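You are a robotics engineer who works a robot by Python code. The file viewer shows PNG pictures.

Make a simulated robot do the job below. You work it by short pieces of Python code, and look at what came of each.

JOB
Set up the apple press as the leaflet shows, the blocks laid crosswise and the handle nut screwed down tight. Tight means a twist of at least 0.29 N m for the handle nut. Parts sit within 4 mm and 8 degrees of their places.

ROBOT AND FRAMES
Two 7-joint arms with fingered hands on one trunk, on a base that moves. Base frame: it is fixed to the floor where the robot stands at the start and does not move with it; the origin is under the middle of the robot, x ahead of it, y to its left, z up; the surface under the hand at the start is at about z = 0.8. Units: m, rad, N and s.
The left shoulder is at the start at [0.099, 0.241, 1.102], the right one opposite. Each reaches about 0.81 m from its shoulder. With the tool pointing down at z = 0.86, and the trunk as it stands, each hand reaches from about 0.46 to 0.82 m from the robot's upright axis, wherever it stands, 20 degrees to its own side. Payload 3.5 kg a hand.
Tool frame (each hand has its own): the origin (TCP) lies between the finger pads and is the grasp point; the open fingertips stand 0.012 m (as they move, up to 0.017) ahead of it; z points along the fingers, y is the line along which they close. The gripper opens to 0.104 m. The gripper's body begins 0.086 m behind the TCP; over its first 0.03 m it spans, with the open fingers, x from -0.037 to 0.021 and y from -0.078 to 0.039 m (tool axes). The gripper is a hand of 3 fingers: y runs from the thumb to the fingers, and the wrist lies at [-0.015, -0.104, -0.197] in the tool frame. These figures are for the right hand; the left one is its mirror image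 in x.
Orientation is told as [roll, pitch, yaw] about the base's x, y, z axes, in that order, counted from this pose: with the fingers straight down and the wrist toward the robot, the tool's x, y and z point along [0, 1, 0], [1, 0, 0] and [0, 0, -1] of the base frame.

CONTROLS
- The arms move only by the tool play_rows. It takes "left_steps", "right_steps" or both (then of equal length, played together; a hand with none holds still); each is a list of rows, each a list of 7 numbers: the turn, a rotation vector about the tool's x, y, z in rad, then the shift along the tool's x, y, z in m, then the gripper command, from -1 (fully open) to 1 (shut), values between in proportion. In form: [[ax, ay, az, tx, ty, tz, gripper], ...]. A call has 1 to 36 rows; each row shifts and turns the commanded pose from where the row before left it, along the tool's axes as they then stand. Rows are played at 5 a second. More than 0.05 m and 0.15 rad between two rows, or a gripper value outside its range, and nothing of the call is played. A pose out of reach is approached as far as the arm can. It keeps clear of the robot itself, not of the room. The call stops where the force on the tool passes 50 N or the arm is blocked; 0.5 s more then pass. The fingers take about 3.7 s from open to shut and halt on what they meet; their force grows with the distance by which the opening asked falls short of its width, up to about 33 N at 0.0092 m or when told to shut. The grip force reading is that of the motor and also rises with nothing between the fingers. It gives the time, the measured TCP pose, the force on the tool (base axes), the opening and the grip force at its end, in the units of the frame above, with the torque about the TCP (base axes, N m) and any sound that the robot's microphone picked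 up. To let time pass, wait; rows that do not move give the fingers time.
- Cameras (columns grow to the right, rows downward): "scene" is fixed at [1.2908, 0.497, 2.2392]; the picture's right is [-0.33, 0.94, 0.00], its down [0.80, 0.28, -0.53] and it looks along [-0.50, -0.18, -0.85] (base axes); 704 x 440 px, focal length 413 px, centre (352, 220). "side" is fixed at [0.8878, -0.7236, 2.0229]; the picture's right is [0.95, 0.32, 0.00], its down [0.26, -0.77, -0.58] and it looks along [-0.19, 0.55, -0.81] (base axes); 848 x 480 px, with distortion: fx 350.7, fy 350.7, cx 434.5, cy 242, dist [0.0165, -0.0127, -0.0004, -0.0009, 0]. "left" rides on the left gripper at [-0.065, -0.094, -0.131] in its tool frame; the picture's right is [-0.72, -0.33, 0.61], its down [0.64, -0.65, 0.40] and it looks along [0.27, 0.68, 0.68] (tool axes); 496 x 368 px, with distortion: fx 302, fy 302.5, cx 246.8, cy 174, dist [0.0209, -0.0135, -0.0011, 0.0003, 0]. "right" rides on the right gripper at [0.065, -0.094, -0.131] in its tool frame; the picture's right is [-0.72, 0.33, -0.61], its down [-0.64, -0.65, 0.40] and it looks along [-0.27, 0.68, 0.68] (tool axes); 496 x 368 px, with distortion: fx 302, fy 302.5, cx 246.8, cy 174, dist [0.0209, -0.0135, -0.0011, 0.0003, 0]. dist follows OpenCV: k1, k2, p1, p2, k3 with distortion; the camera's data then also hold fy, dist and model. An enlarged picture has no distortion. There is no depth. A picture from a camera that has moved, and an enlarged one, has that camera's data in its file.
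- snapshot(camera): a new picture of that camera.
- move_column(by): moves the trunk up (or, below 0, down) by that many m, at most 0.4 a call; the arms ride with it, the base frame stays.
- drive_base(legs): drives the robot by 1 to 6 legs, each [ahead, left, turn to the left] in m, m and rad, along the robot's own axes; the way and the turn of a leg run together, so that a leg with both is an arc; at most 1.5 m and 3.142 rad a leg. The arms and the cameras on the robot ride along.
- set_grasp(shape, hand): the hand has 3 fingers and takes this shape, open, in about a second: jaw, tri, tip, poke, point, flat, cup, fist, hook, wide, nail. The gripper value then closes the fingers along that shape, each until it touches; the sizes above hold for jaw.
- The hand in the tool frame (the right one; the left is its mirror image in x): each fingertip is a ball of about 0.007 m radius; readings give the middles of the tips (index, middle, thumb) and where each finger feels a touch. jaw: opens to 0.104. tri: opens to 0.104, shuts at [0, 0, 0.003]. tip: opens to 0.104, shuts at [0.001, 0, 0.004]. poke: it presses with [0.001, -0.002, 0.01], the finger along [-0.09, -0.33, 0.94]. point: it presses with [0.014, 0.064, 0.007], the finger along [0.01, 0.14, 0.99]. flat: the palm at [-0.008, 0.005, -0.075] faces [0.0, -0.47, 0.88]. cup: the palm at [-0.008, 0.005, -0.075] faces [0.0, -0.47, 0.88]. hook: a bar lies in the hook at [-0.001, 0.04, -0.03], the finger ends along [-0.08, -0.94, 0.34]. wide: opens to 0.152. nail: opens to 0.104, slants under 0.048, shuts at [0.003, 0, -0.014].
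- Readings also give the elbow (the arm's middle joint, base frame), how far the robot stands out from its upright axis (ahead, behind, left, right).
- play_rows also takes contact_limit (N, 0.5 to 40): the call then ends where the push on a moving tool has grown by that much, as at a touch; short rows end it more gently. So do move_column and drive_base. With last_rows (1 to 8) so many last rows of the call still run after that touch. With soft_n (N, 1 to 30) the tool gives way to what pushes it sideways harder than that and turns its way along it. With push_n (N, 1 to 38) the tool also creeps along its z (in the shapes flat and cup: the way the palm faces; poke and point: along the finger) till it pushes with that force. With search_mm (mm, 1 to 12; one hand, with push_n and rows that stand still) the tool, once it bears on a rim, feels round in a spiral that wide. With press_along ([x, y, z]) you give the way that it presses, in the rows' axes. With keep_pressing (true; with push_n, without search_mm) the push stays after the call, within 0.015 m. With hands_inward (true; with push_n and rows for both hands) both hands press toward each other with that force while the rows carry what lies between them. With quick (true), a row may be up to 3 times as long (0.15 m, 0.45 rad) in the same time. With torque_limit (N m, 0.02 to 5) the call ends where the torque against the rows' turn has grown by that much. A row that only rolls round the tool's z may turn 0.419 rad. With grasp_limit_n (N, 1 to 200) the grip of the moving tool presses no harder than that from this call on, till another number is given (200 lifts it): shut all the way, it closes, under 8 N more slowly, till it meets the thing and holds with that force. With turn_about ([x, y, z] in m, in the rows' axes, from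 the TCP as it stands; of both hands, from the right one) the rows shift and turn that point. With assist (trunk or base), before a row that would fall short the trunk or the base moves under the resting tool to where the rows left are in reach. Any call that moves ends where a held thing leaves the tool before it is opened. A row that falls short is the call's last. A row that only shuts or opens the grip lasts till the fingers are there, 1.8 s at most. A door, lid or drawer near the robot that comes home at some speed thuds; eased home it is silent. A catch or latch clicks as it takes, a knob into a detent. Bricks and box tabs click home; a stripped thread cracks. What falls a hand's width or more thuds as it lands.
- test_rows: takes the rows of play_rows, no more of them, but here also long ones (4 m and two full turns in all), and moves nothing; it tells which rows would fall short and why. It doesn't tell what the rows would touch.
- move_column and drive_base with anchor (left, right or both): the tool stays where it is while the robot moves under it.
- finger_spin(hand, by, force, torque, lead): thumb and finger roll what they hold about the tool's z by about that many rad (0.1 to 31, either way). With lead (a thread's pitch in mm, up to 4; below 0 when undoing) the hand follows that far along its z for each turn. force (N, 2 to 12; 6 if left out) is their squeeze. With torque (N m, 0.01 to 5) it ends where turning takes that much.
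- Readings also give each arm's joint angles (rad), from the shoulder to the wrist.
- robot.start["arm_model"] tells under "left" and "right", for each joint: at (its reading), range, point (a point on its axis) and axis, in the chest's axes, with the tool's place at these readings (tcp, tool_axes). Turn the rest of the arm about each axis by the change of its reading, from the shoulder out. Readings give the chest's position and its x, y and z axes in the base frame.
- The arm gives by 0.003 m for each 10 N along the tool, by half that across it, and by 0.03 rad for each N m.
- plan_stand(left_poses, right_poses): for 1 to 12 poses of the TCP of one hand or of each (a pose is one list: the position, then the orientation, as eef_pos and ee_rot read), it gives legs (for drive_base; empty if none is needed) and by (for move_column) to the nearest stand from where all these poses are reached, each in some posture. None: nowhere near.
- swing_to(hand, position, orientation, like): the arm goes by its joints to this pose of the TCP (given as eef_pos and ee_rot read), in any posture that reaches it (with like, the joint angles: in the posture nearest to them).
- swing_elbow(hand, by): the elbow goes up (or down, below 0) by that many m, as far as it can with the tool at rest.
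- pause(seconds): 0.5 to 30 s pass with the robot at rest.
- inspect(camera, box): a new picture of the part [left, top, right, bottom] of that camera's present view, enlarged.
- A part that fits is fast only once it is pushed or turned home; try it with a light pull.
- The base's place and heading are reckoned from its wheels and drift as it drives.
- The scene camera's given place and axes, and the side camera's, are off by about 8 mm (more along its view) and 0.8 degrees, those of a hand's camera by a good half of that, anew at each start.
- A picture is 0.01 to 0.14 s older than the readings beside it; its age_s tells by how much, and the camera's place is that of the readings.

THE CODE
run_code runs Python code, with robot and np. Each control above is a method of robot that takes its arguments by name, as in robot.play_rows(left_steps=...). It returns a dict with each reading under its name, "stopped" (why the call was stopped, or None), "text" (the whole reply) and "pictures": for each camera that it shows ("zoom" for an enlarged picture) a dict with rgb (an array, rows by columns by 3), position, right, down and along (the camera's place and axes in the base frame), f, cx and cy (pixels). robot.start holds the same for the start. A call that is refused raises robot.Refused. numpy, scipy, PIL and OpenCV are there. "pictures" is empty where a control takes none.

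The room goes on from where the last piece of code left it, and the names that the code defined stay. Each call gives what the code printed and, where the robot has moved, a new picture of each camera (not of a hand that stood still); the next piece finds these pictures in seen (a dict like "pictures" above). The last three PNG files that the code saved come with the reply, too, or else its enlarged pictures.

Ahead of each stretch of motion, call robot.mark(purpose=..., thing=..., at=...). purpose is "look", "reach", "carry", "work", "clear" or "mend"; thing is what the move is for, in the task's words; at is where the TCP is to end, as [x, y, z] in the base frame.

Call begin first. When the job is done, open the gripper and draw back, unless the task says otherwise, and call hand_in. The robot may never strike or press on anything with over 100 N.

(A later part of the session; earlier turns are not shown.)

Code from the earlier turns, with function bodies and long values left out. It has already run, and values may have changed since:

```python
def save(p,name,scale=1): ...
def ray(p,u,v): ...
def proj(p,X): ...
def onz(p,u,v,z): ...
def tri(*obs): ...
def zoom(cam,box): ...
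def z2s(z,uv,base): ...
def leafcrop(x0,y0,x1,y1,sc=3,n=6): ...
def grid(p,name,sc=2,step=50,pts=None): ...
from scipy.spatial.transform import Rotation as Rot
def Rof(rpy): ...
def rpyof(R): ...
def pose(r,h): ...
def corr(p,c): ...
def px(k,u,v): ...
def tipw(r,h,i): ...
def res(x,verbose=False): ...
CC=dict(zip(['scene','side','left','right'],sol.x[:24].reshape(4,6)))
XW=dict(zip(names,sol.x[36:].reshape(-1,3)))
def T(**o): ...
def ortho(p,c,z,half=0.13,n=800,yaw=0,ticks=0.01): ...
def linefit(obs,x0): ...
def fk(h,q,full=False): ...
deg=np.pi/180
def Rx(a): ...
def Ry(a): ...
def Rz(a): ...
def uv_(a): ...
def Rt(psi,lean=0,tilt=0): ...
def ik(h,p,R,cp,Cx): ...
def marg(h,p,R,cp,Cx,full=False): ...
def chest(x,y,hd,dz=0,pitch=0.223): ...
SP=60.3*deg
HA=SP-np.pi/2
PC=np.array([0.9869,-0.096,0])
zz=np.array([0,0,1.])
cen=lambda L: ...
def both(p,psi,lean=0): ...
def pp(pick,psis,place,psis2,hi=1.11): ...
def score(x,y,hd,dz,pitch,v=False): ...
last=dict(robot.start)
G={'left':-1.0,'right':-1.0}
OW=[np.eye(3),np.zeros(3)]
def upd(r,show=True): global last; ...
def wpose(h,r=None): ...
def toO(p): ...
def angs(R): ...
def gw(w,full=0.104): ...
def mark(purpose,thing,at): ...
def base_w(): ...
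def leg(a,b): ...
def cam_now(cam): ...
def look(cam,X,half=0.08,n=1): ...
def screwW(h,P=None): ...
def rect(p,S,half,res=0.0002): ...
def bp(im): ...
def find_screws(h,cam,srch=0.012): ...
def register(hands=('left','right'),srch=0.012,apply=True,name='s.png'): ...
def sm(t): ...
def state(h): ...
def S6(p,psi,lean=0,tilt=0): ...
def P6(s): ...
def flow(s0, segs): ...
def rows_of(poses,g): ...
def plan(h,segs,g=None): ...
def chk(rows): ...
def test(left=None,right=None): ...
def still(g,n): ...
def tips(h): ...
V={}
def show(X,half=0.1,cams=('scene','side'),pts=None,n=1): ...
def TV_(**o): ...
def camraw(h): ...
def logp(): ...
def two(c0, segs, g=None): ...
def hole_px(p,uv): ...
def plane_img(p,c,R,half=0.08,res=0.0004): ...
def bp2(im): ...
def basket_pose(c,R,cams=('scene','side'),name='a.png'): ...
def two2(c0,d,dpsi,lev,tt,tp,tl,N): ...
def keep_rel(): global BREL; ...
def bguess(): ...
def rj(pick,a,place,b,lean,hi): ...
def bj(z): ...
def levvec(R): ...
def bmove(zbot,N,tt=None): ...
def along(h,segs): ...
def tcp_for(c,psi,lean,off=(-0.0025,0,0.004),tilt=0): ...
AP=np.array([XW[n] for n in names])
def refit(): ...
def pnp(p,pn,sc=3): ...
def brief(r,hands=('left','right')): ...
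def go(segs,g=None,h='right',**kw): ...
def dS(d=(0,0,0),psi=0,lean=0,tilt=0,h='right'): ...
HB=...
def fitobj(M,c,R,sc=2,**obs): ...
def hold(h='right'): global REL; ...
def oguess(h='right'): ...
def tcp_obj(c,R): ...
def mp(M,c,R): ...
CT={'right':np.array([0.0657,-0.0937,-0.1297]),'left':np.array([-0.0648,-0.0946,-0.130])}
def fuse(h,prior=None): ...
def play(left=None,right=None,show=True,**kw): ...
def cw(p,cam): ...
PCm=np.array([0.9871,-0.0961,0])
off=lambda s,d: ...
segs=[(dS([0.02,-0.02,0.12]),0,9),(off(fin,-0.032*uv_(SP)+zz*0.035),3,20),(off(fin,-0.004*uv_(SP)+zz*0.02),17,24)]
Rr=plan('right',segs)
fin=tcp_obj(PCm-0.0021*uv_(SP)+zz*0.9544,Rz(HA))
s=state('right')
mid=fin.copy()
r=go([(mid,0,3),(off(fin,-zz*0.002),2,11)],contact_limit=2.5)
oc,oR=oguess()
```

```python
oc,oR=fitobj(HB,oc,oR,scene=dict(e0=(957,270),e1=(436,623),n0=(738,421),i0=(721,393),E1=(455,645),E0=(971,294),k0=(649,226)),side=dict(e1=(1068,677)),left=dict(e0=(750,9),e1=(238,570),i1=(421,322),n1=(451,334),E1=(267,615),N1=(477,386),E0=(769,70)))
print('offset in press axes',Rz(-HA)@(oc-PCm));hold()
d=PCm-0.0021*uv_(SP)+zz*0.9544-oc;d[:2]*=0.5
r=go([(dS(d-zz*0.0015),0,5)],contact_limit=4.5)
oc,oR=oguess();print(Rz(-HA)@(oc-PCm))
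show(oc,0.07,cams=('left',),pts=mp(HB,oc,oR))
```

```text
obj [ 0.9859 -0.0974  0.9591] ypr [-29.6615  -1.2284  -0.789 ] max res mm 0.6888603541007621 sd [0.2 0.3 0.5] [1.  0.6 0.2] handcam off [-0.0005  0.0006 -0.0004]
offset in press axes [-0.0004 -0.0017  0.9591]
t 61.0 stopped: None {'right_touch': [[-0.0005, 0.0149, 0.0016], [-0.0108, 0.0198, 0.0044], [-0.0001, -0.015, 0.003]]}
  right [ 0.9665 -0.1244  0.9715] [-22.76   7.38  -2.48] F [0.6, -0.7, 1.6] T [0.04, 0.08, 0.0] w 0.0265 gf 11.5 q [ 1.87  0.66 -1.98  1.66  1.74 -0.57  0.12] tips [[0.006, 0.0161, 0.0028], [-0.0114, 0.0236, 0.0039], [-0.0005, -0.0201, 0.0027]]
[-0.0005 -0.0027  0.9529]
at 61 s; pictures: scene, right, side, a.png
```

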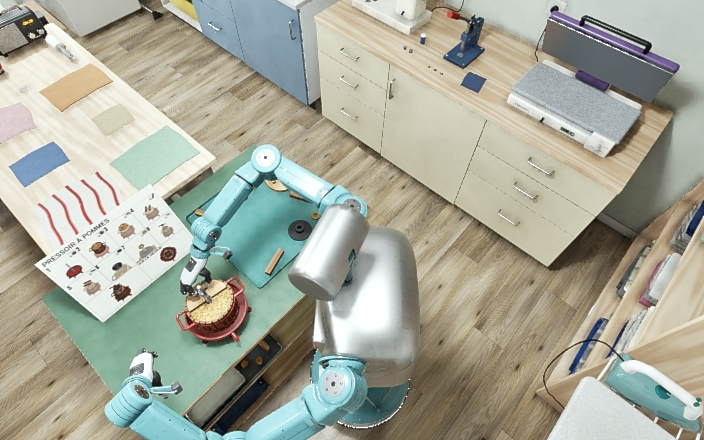

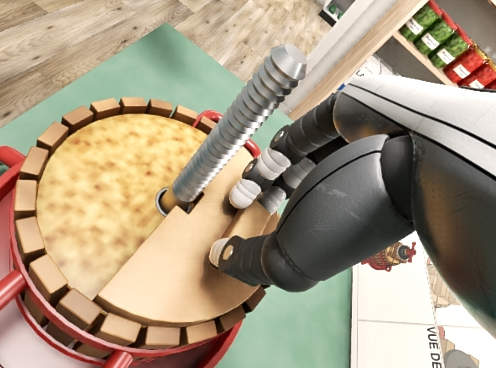

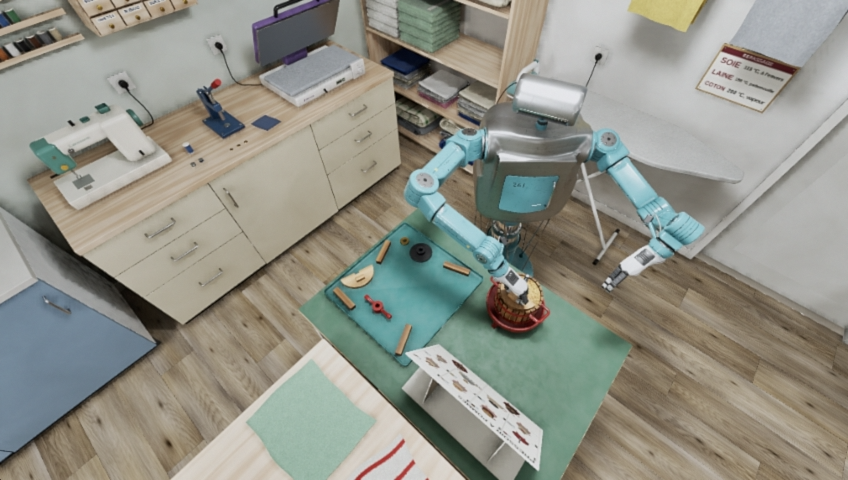

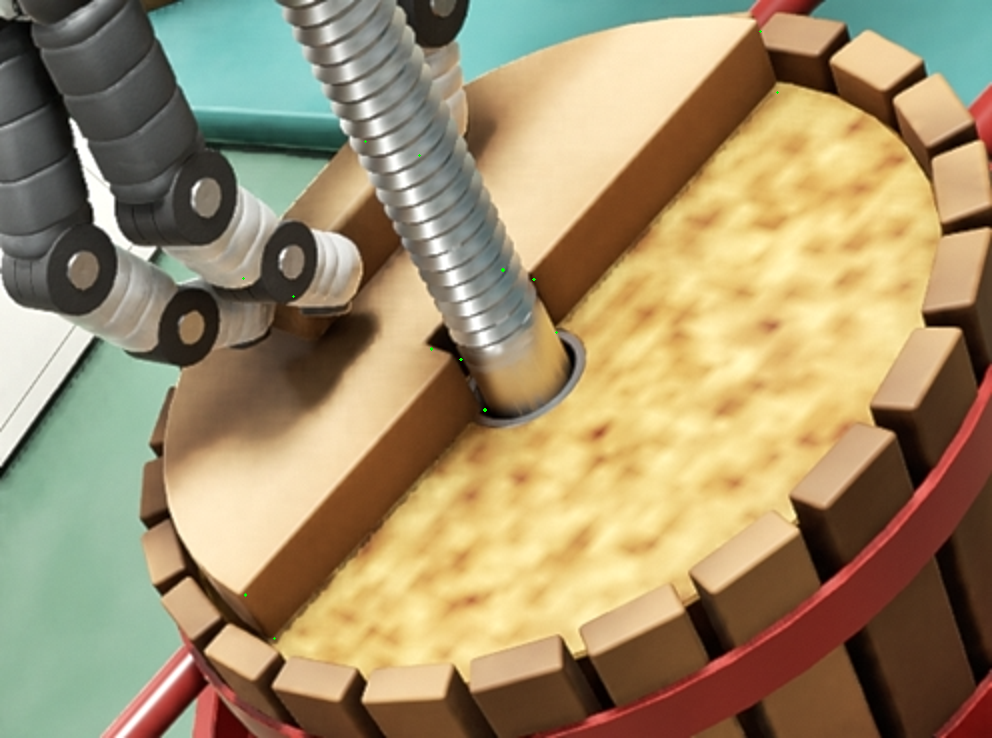

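```python
h2m=(XW['G0']+XW['G1'])/2;h2a=np.arctan2(*(XW['G1']-XW['G0'])[[1,0]]);K2=h2m+Rz(h2a)@np.array([0,-0.0385,0.0151])
psi2=h2a/deg-180
g2=tcp_for(np.r_[K2[:2],0.8328],psi2,-7,(0.002,0,0.004))
mark('clear','half board',wpose('right')[0]+zz*0.04)
r=play(right=still(gw(0.052),1))
mark('reach','second half board',g2)
segs=[(dS(zz*0.04-0.008*uv_(SP)),0,4),(S6(g2+zz*0.13,psi2,-7),2,24),(S6(g2+zz*0.025,psi2,-7),15,27)]
print(along('right',segs));Rr=plan('right',segs);r=test(None,Rr)
if 'every row is in reach' in r and last['right_grip_width']>0.045:
    r=play(right=Rr)
    register(('right',),apply=False,name=None)
    V['right']=look('right',h2m-0.015*Rz(h2a)[:,1],0.1);grid(V['right'],'c.png',2,pts=np.vstack([mp(HB,h2m,Rz(h2a)),AP,tips('right')]))
    V['scene']=look('scene',K2+zz*0.02,0.07);grid(V['scene'],'a.png',2,pts=np.vstack([mp(HB,h2m,Rz(h2a)),tips('right')]))
```

```text
t 62.4 stopped: None {'left_mean force': [-0.06, -0.27, 0.1], 'right_mean force': [0.38, -0.16, 0.43]}
  right [ 0.9664 -0.1247  0.9713] [-22.76   7.44  -2.43] F [-0.3, 0.6, 0.1] T [-0.02, -0.01, 0.02] w 0.0504 gf 0.1 q [ 1.87  0.66 -1.98  1.66  1.74 -0.56  0.13] tips [[0.0066, 0.0333, 0.0041], [-0.0106, 0.0328, 0.0036], [0.0008, -0.034, 0.0032]]
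[0.84, 0.84, 0.85, 0.84, 0.81, 0.76, 0.69, 0.62, 0.56, 0.49, 0.44, 0.4, 0.38, 0.37, 0.38, 0.4, 0.44, 0.49, 0.55, 0.62, 0.7, 0.77, 0.83, 0.88, 0.91, 0.92, 0.93, 0.94]
R (27, np.float64(0.128), np.float64(0.0389))
every row is in reach
right fingertips at the last pose, as now bent (base frame): [[0.369, -0.204, 0.856], [0.356, -0.193, 0.858], [0.408, -0.15, 0.858]]
t 68.1 stopped: None {}
  right [ 0.3933 -0.1697  0.8634] [-129.51   -7.16    0.17] F [-1.4, -0.2, 0.3] T [-0.02, 0.0, 0.0] w 0.0504 gf 0.1 q [ 1.8   1.51 -2.18  1.57  0.81 -0.98  1.45] tips [[0.0066, 0.0333, 0.0041], [-0.0106, 0.0328, 0.0036], [0.0008, -0.034, 0.0032]]
right {'side': 2} seen minus reckoned (mm) [1.4 2.3 0.3]
at 68 s; pictures: scene, right, side, c.png, a.png
```

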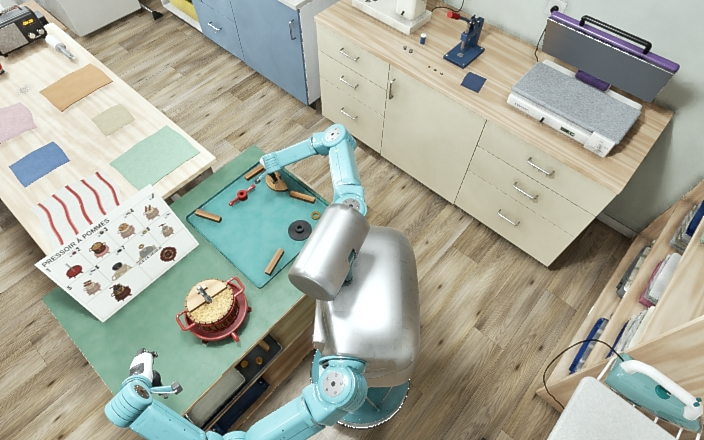

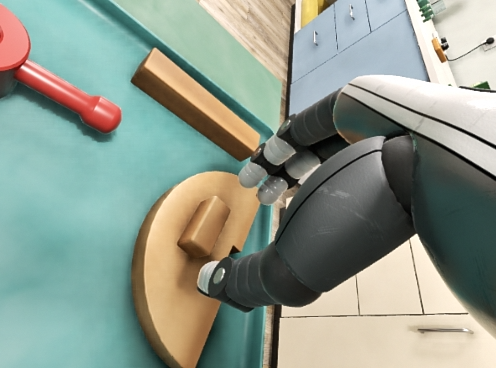

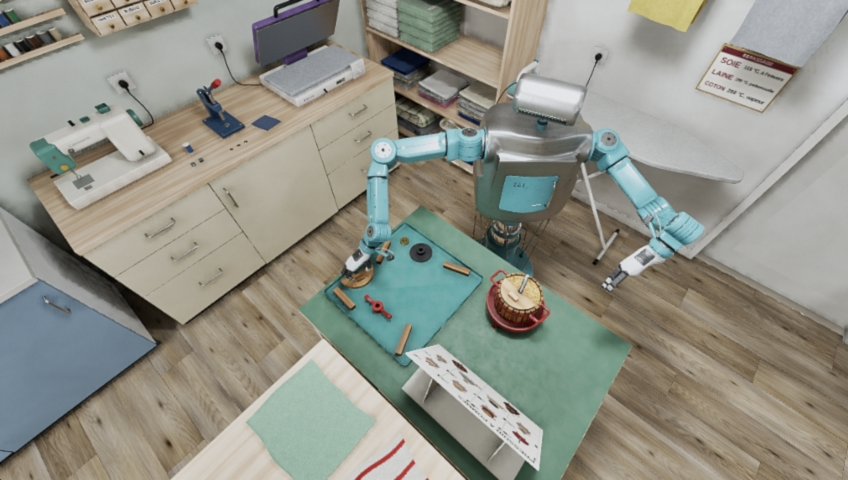

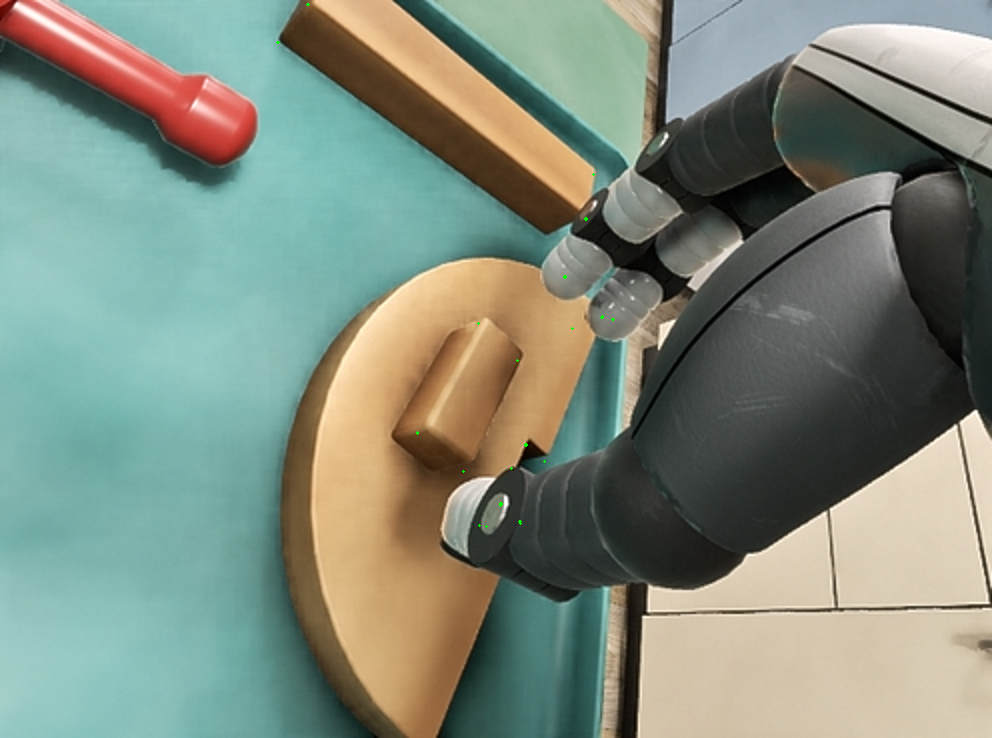

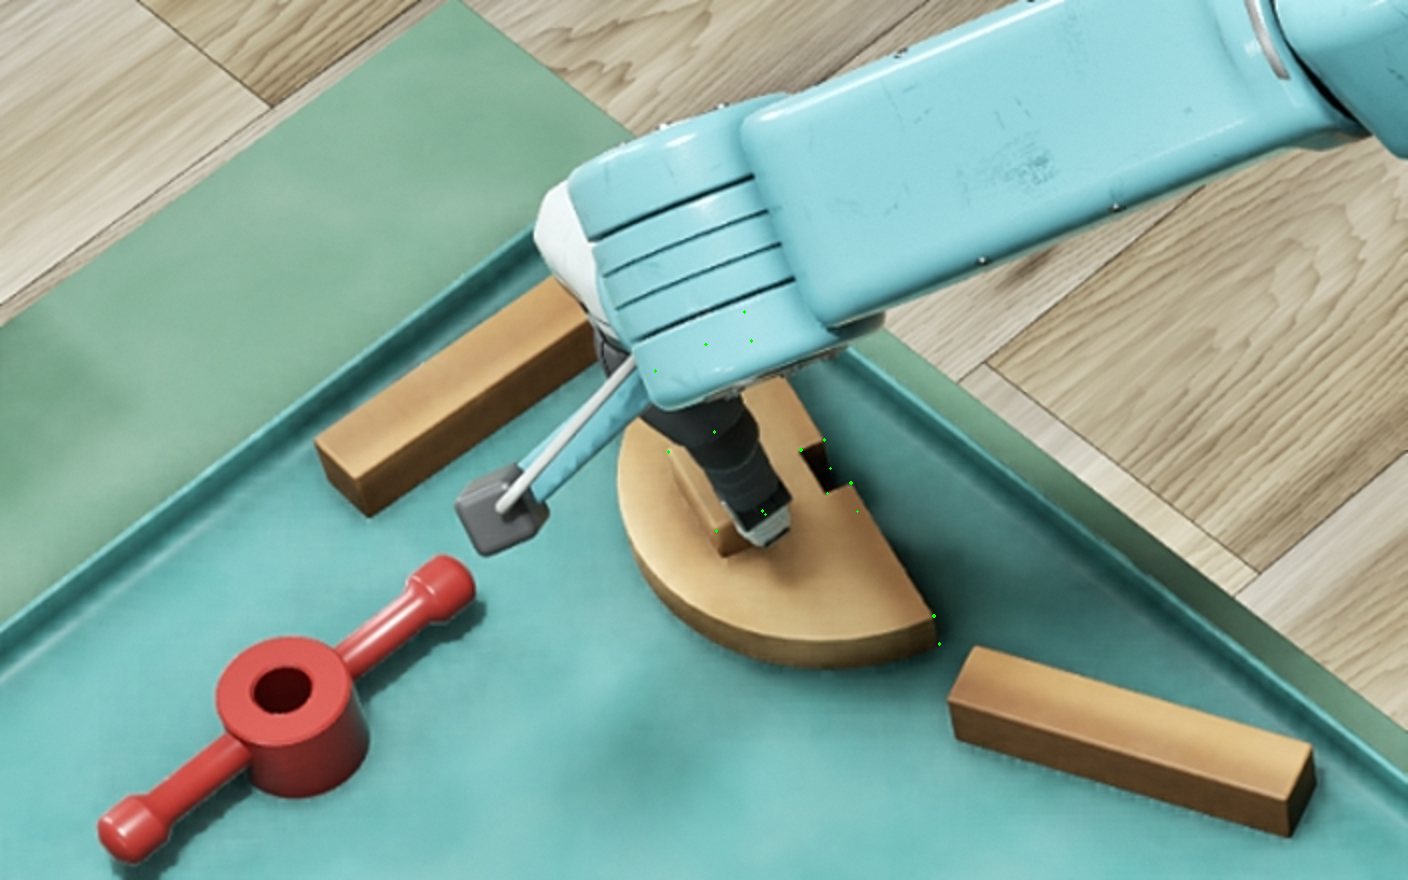

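```python
t=S6(g2-[0.001,0.0016,0],psi2,-7)
r=go([(off(t,zz*0.013),0,3),(t,1,5)])
if np.linalg.norm(r['right_contact_force'])<2.5:
    r=play(right=still(1,1),grasp_limit_n=12)
oc,oR=h2m,Rz(h2a)
V['right']=look('right',K2,0.08);grid(V['right'],'c.png',2,pts=np.vstack([mp(HB,oc,oR),tips('right')]))
V['side']=look('side',K2,0.06);grid(V['side'],'b.png',2,pts=mp(HB,oc,oR))
```

```text
t 69.4 stopped: None {}
  right [ 0.3944 -0.1745  0.8354] [-129.45   -7.16    0.17] F [-0.1, 0.0, -1.1] T [0.02, -0.01, 0.02] w 0.0504 gf 0.0 q [ 1.72  1.44 -2.21  1.5   0.8  -0.89  1.53] tips [[0.0066, 0.0333, 0.0041], [-0.0106, 0.0328, 0.0036], [0.0008, -0.034, 0.0032]]
t 71.1 stopped: None {'left_mean force': [0.14, -0.15, 0.1], 'right_mean force': [0.05, -0.06, 0.06], 'right_touch': [[0.0059, 0.0162, 0.0038], [-0.0095, 0.0163, 0.0038], [0.0001, -0.0193, 0.0029]]}
  right [ 0.3943 -0.1746  0.8355] [-129.45   -7.16    0.17] F [1.2, 0.5, -0.1] T [0.0, 0.02, 0.03] w 0.0289 gf 12.0 q [ 1.72  1.44 -2.21  1.5   0.8  -0.89  1.53] tips [[0.0061, 0.0221, 0.0039], [-0.0103, 0.0204, 0.0041], [0.0, -0.0252, 0.0028]]
at 71 s; pictures: scene, right, side, c.png, b.png
```

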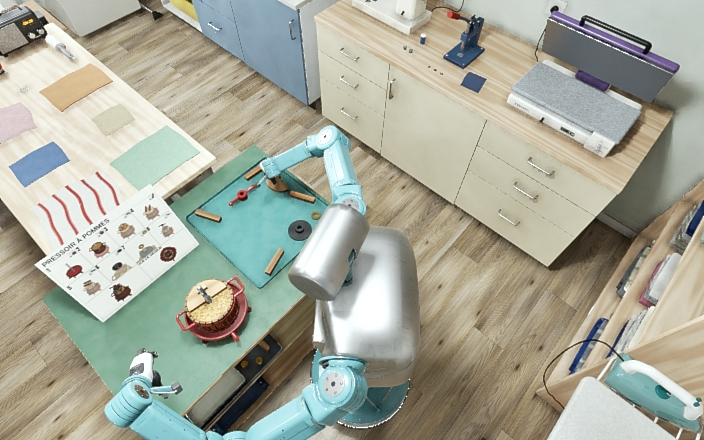

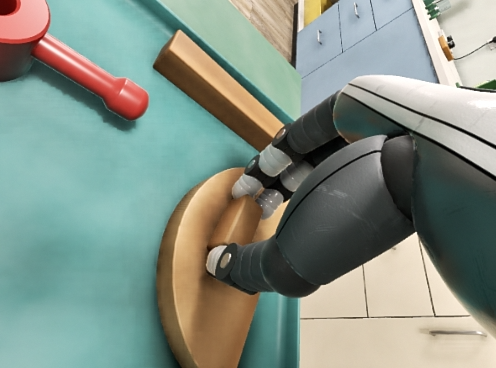

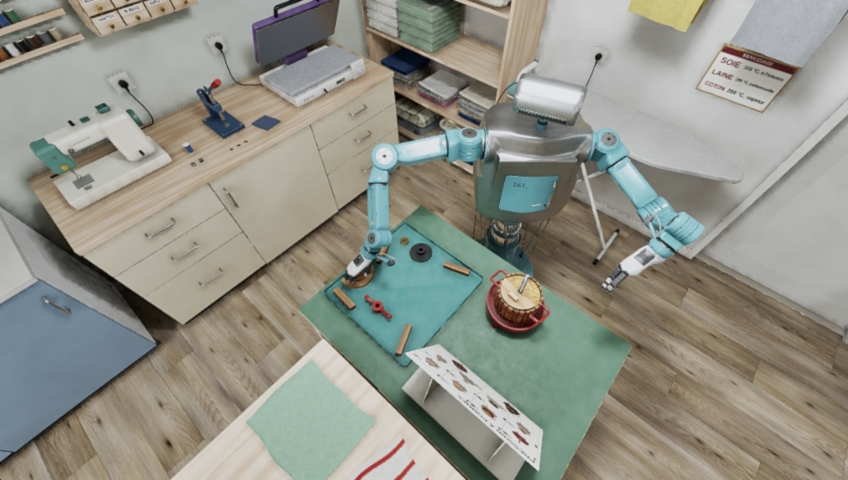

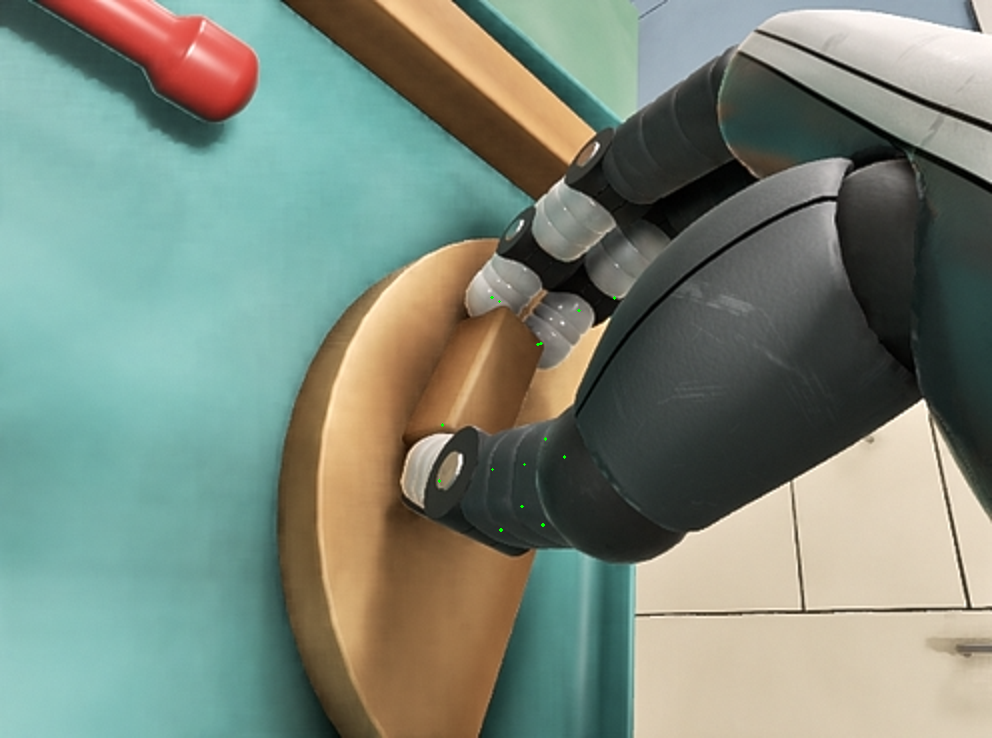

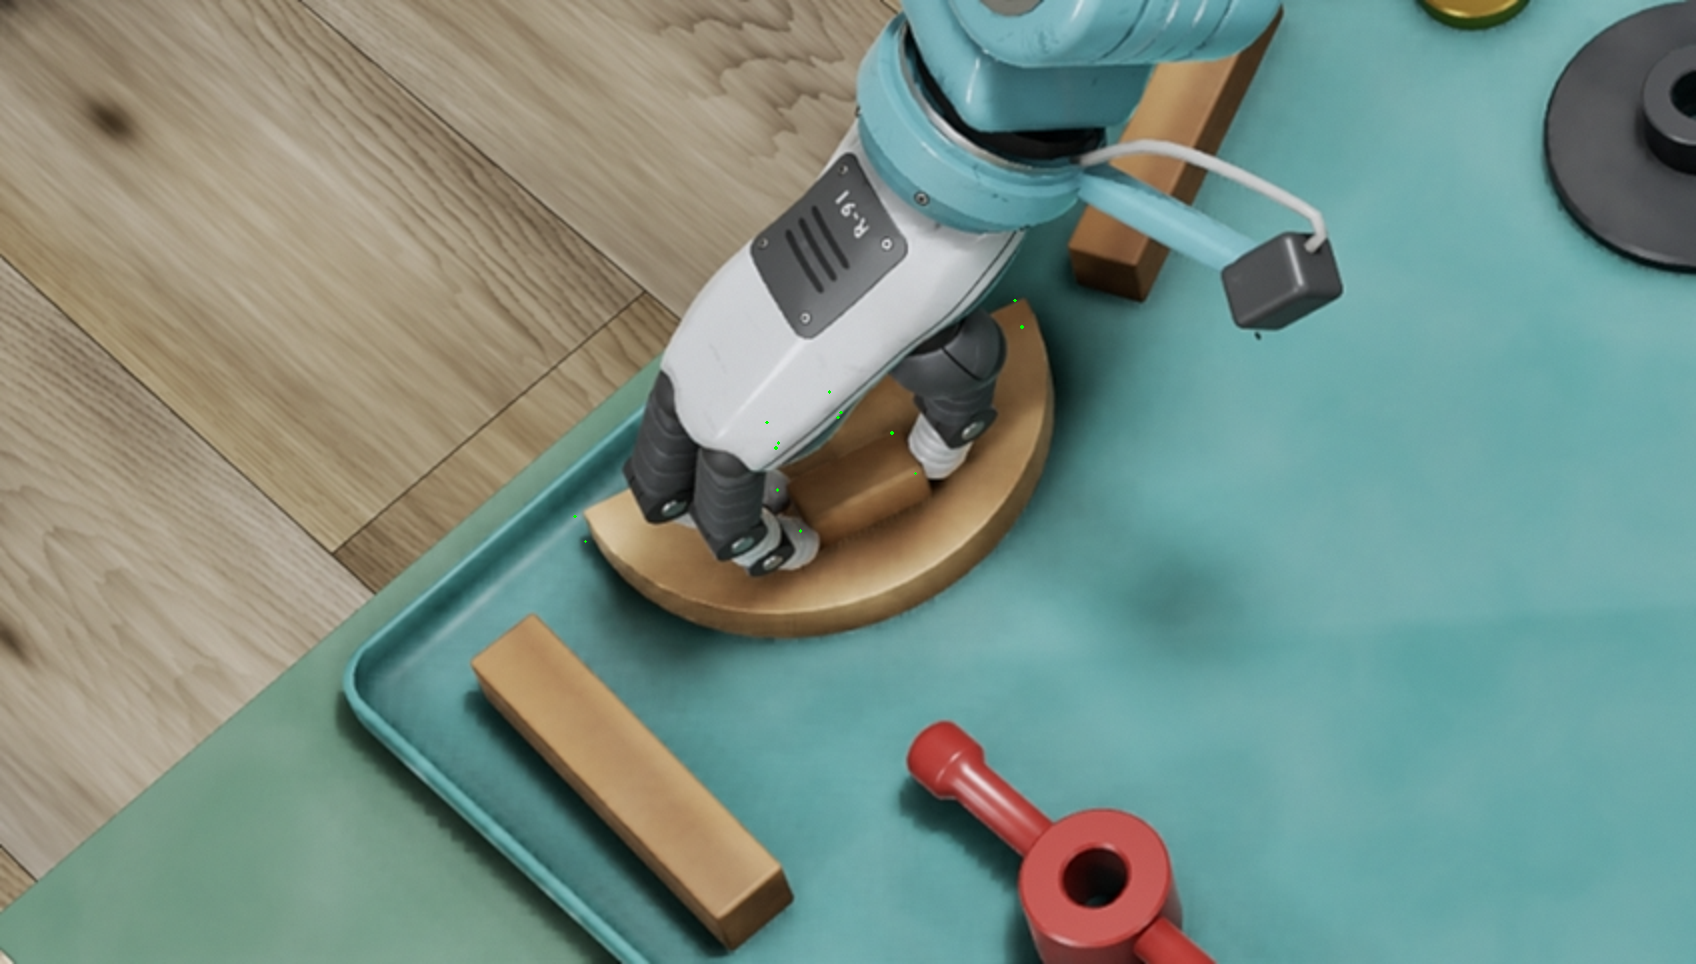

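```python
oc=h2m+0.002*Rz(h2a)[:,0];hold()
fin=tcp_obj(PCm+0.0019*uv_(SP)+zz*0.9544,Rz(HA+np.pi));print(fin[:3],fin[3:]/deg)
mark('carry','second half board',fin[:3])
pre=off(fin,0.035*uv_(SP)+zz*0.045)
rot=dS([0.03,-0.02,0.11]);rot2=rot.copy();rot2[3:]=fin[3:]
segs=[(rot,0,9),(rot2,2,22),(pre,3,25),(off(fin,0.005*uv_(SP)+zz*0.021),22,29)]
print(along('right',segs));Rr=plan('right',segs);r=test(None,Rr)
for s in flow(state('right'),segs)[16:]:
    p,R=P6(s);c=p+R@REL[0];print(((R@REL[1]).T@(PCm+zz*c[2]-c))[:2],round(c[2],3),end=';')
if 'every row is in reach' in r:
    r=play(right=Rr)
    oc,oR=oguess()
    show(oc,0.07,cams=('scene','side','left'),pts=mp(HB,oc,oR))
```

```text
[ 1.0099 -0.0626  0.9669] [-29.7451  -7.1619   0.1732]
[1.0, 0.99, 0.97, 0.95, 0.9, 0.84, 0.76, 0.67, 0.59, 0.51, 0.43, 0.36, 0.3, 0.25, 0.22, 0.21, 0.21, 0.24, 0.27, 0.32, 0.36, 0.41, 0.46, 0.5, 0.52, 0.54, 0.55, 0.56, 0.56, 0.56]
R (29, np.float64(0.13), np.float64(0.0427))
every row is in reach
right fingertips at the last pose, as now bent (base frame): [[1.025, -0.074, 0.982], [1.016, -0.088, 0.984], [0.982, -0.055, 0.984]]
[-0.1195 -0.176 ] 0.975;[-0.1132 -0.1281] 0.979;[-0.099  -0.0864] 0.984;[-0.08   -0.0516] 0.987;[-0.0591 -0.0236] 0.991;[-0.0391 -0.0019] 0.994;[-0.0225  0.0146] 0.996;[-0.0103  0.025 ] 0.997;[-0.0027  0.0283] 0.994;[0.     0.0251] 0.99;[0.     0.0187] 0.985;[0.     0.0128] 0.98;[0.     0.0086] 0.977;[0.     0.0069] 0.975;t 76.2 stopped: stopped in row 24 (right hand): the held thing left the tool; the commanded pose is now the measured one {}
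  right [ 1.0118 -0.0386  1.0076] [-30.18  -7.39   0.  ] F [-0.6, -0.5, -0.8] T [0.0, 0.02, 0.01] w 0.0096 gf 0.1 q [ 1.85  0.48 -1.76  2.01  1.04 -1.08  0.96] tips [[0.0063, 0.013, 0.0043], [-0.0115, 0.0115, 0.0046], [0.0, -0.0138, 0.003]]
at 76 s; pictures: scene, right, side, a.png, b.png, c.png
```

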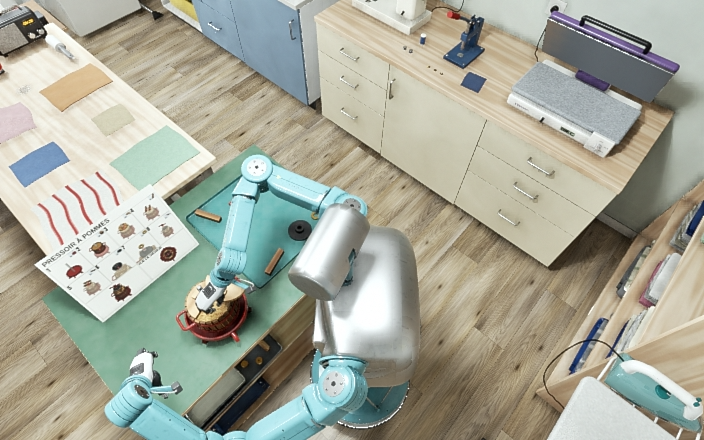

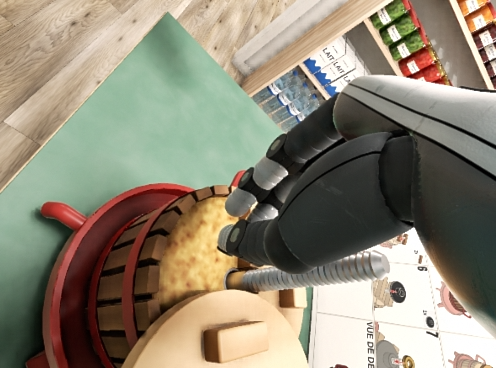

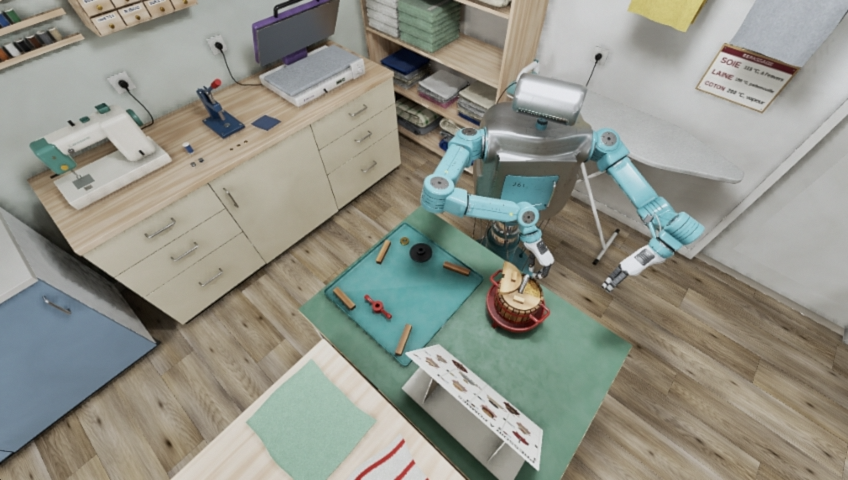

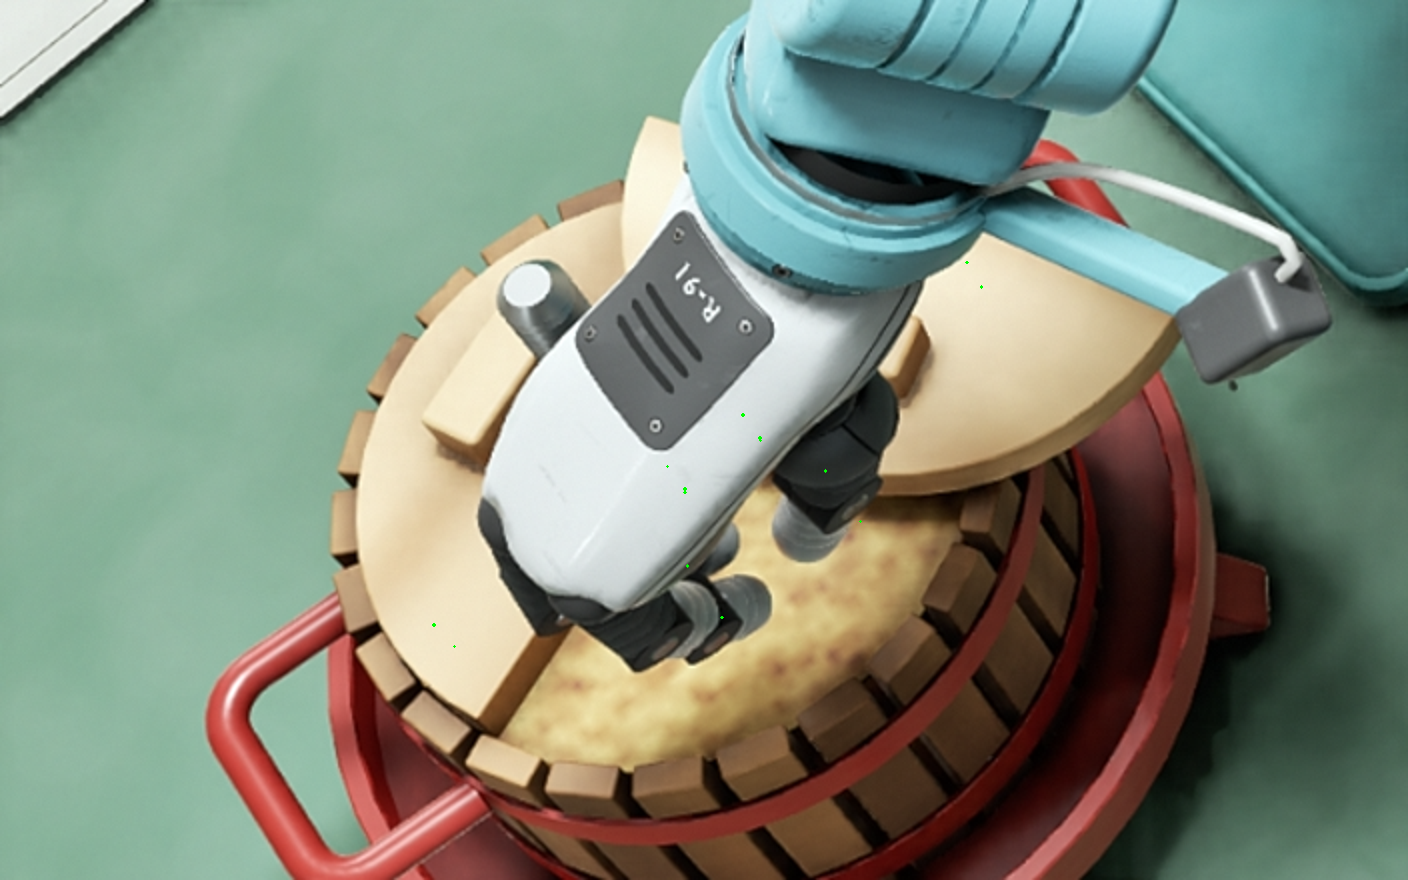

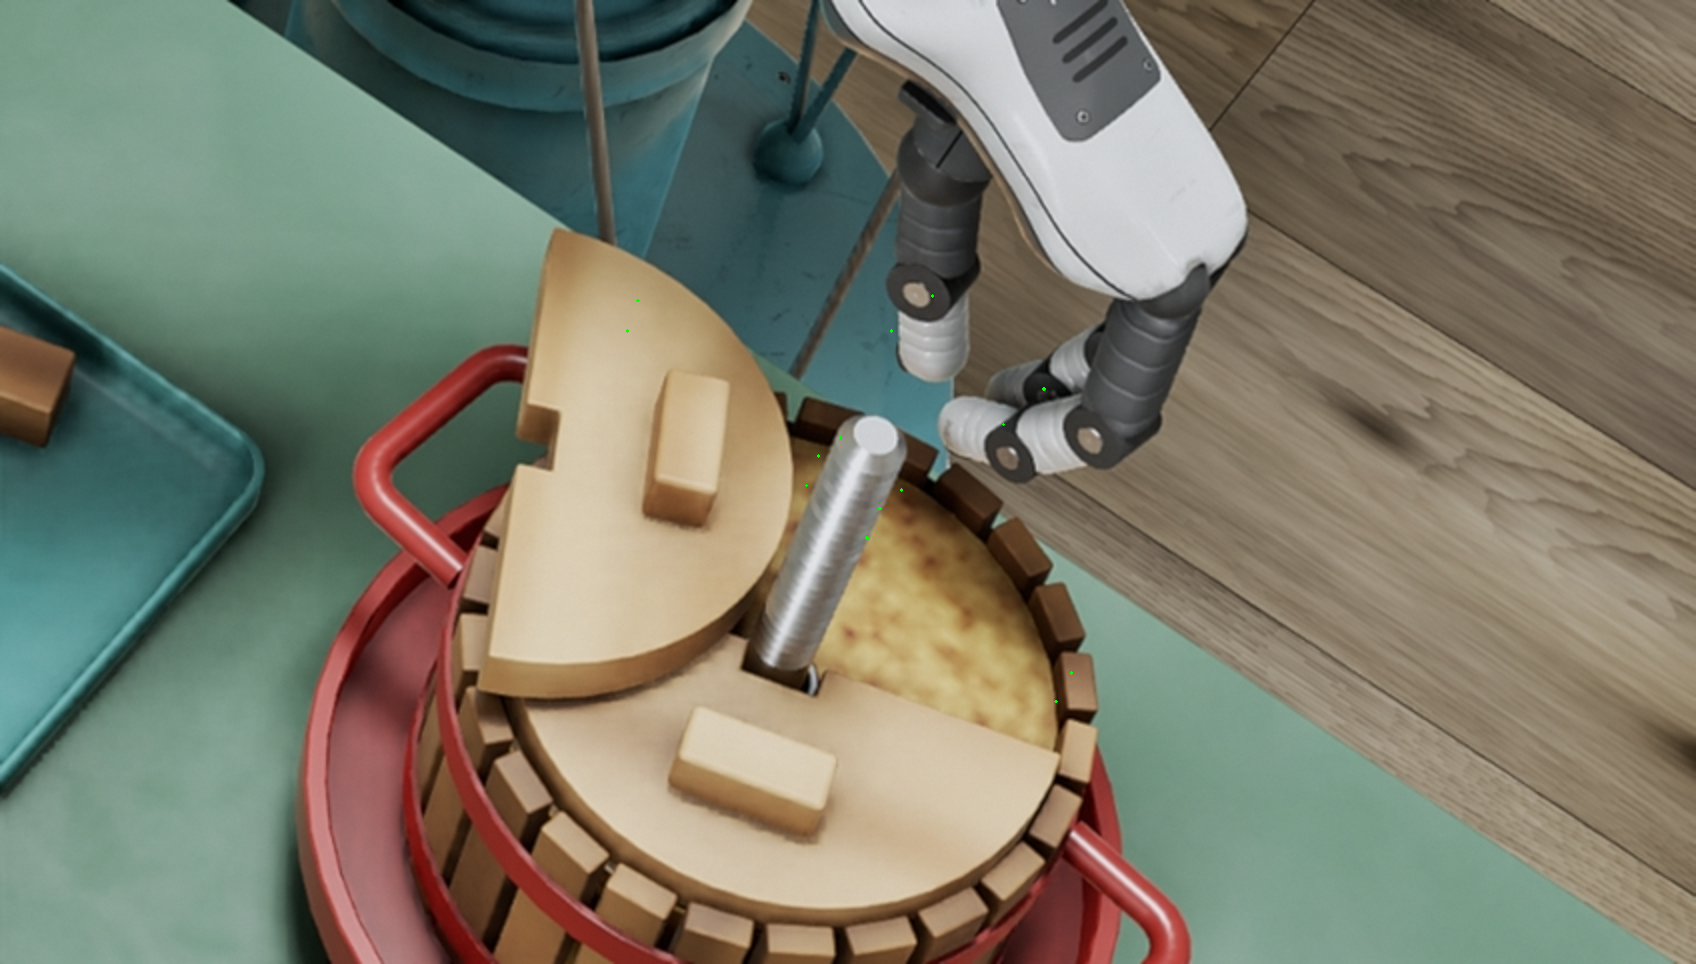

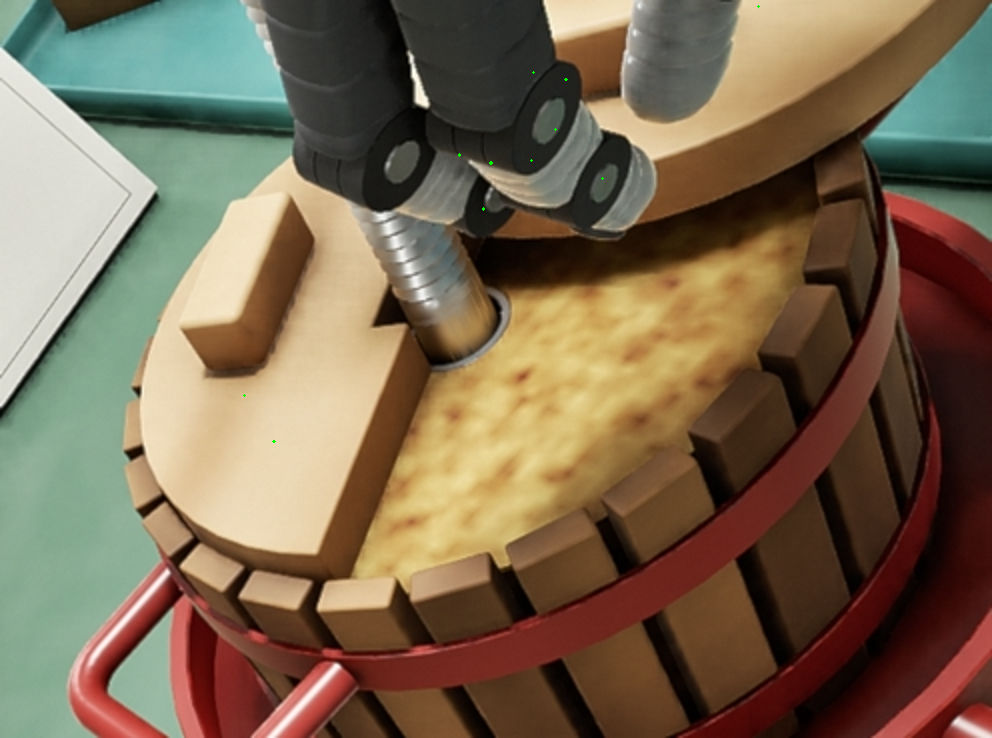

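```python
print('spindle',TV_(scene=(527,286),side=(875,436)))
def ypr(R): return Rot.from_matrix(R).as_euler('ZYX')/deg
c1,R1=fitobj(HB,PCm+zz*0.954,Rz(HA+0.4),scene=dict(e1=(474,718),k3=(421,421)),side=dict(e1=(1059,754),n1=(824,670),i1=(816,697),i0=(741,670),n0=(750,640),k0=(680,745),k1=(696,705),k2=(837,757),k3=(822,801)),left=dict(e1=(319,555),n1=(409,323),i1=(372,326),k3=(180,322),k1=(287,191)))
c2,R2=fitobj(HB,PCm+[-0.06,0.02,0.968],Rz(100*deg),scene=dict(e0=(648,115),e1=(1174,314)),side=dict(e1=(554,227),e0=(487,657),n1=(526,403),i1=(561,408),i0=(553,470),n0=(517,463),E0=(477,690),k2=(669,368),k3=(729,378),k1=(653,478),k0=(716,488)))
print(Rz(-HA)@(c1-PCm),Rz(-HA)@(c2-PCm))
show(PCm+zz*0.9,0.14,cams=('scene','side'),pts=np.vstack([mp(HB,c1,R1),mp(HB,c2,R2),XW['leg0'],XW['leg1']]+[PCm+zz*0.9253+0.112*a*uv_(HA)+b*uv_(SP) for a in(-1,1) for b in(-.02,0,.02)]+[PC+zz*0.866+0.105*uv_(a) for a in np.arange(0,6.28,0.15)]))
```

```text
spindle (array([ 0.987 , -0.0961,  1.0576]), [0.0002, 0.0002])
obj [ 0.9881 -0.0983  0.9551] ypr [-4.1852  0.3374 -3.3207] max res mm 1.5186266013254013 sd [0.1 0.2 0.4] [0.4 0.4 0.2] handcam off [-0.0011  0.0009  0.0003]
obj [ 0.9142 -0.0662  0.9677] ypr [93.1078  6.7524 -4.536 ] max res mm 4.447965545554545 sd [0.1 0.2 0.3] [0.3 0.5 0.1] handcam off [0. 0. 0.]
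[ 0.002  -0.0015  0.9551] [-0.0781 -0.0101  0.9677]
at 76 s; pictures: a.png, b.png
```

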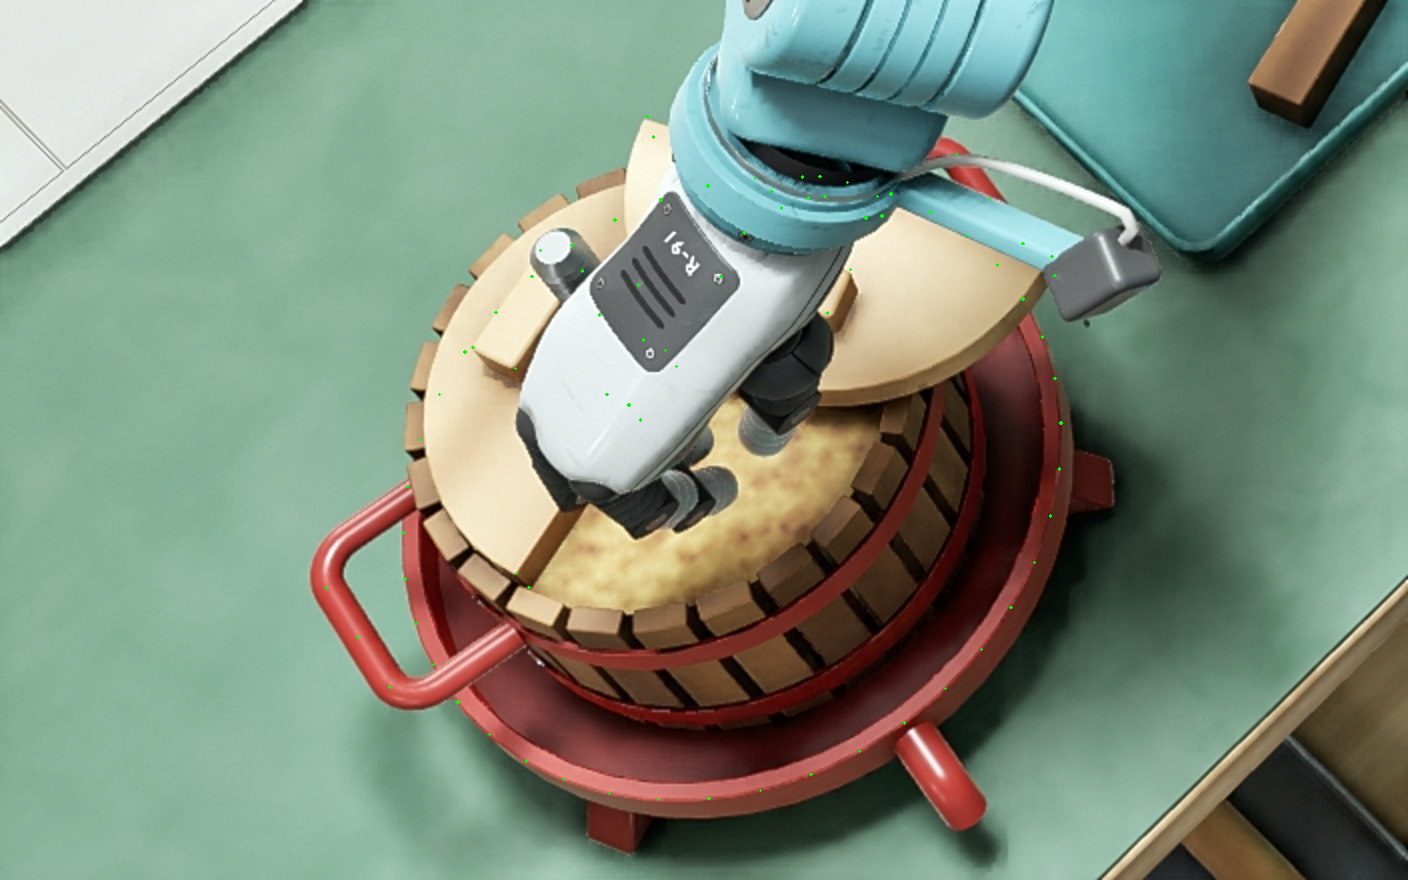

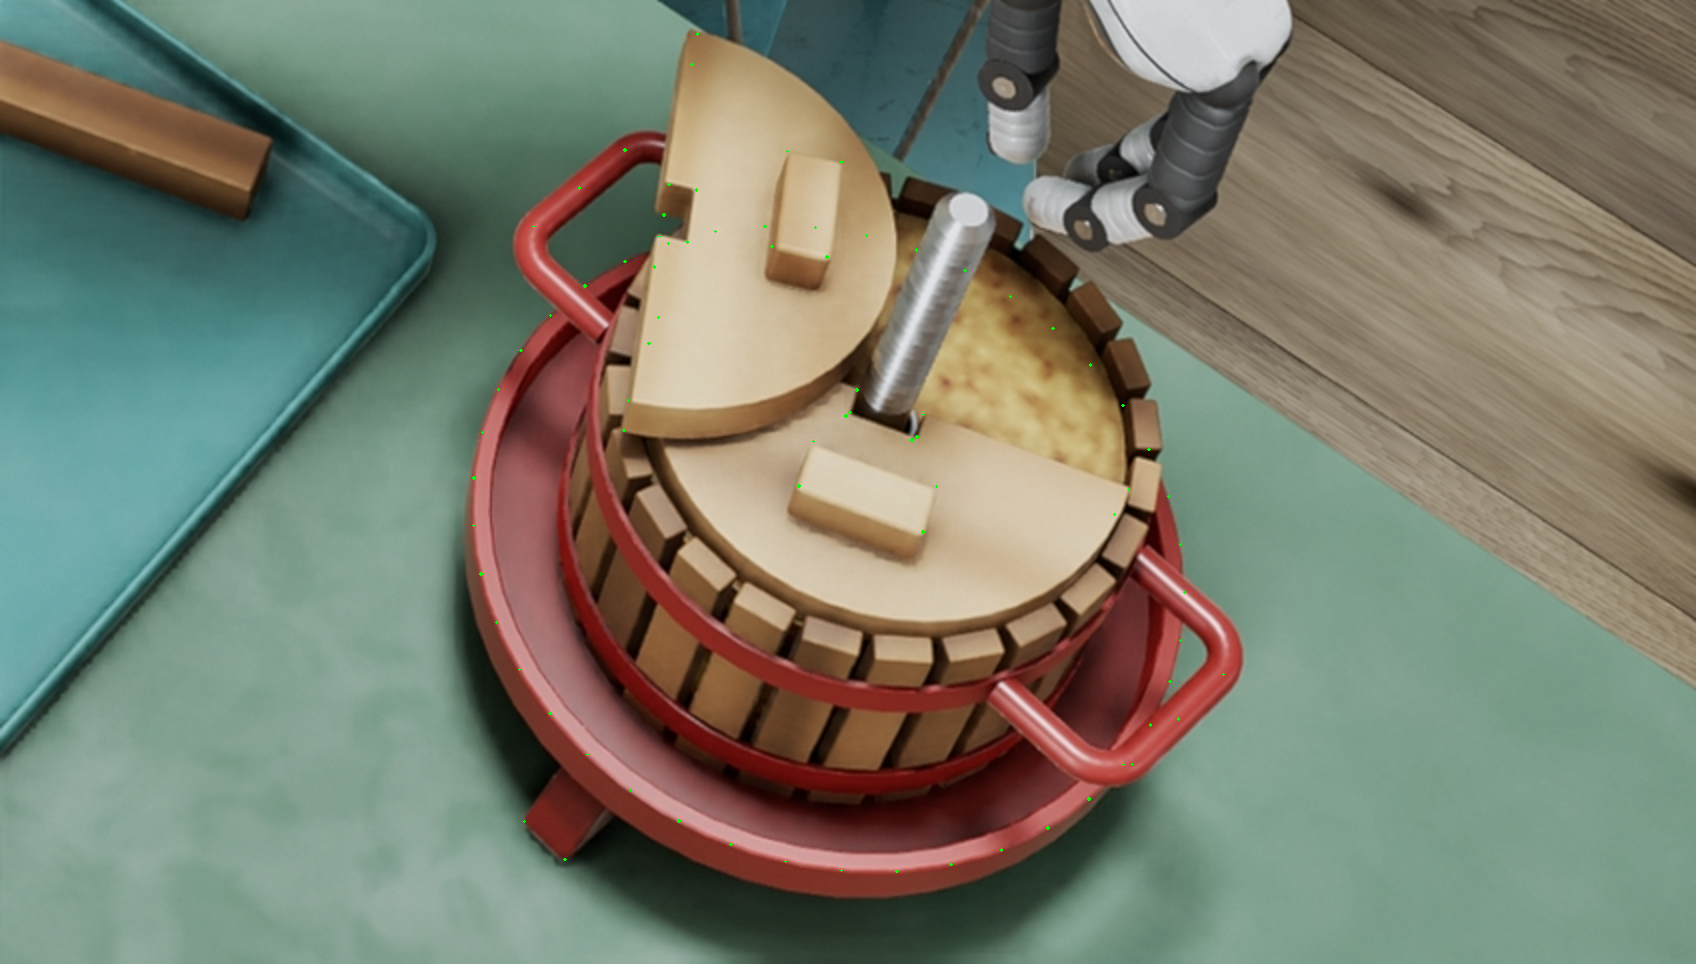

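```python
show(c2-0.025*R2[:,1],0.06,cams=('side','left','right'))
```

```text
at 76 s; pictures: a.png, b.png, c.png
```

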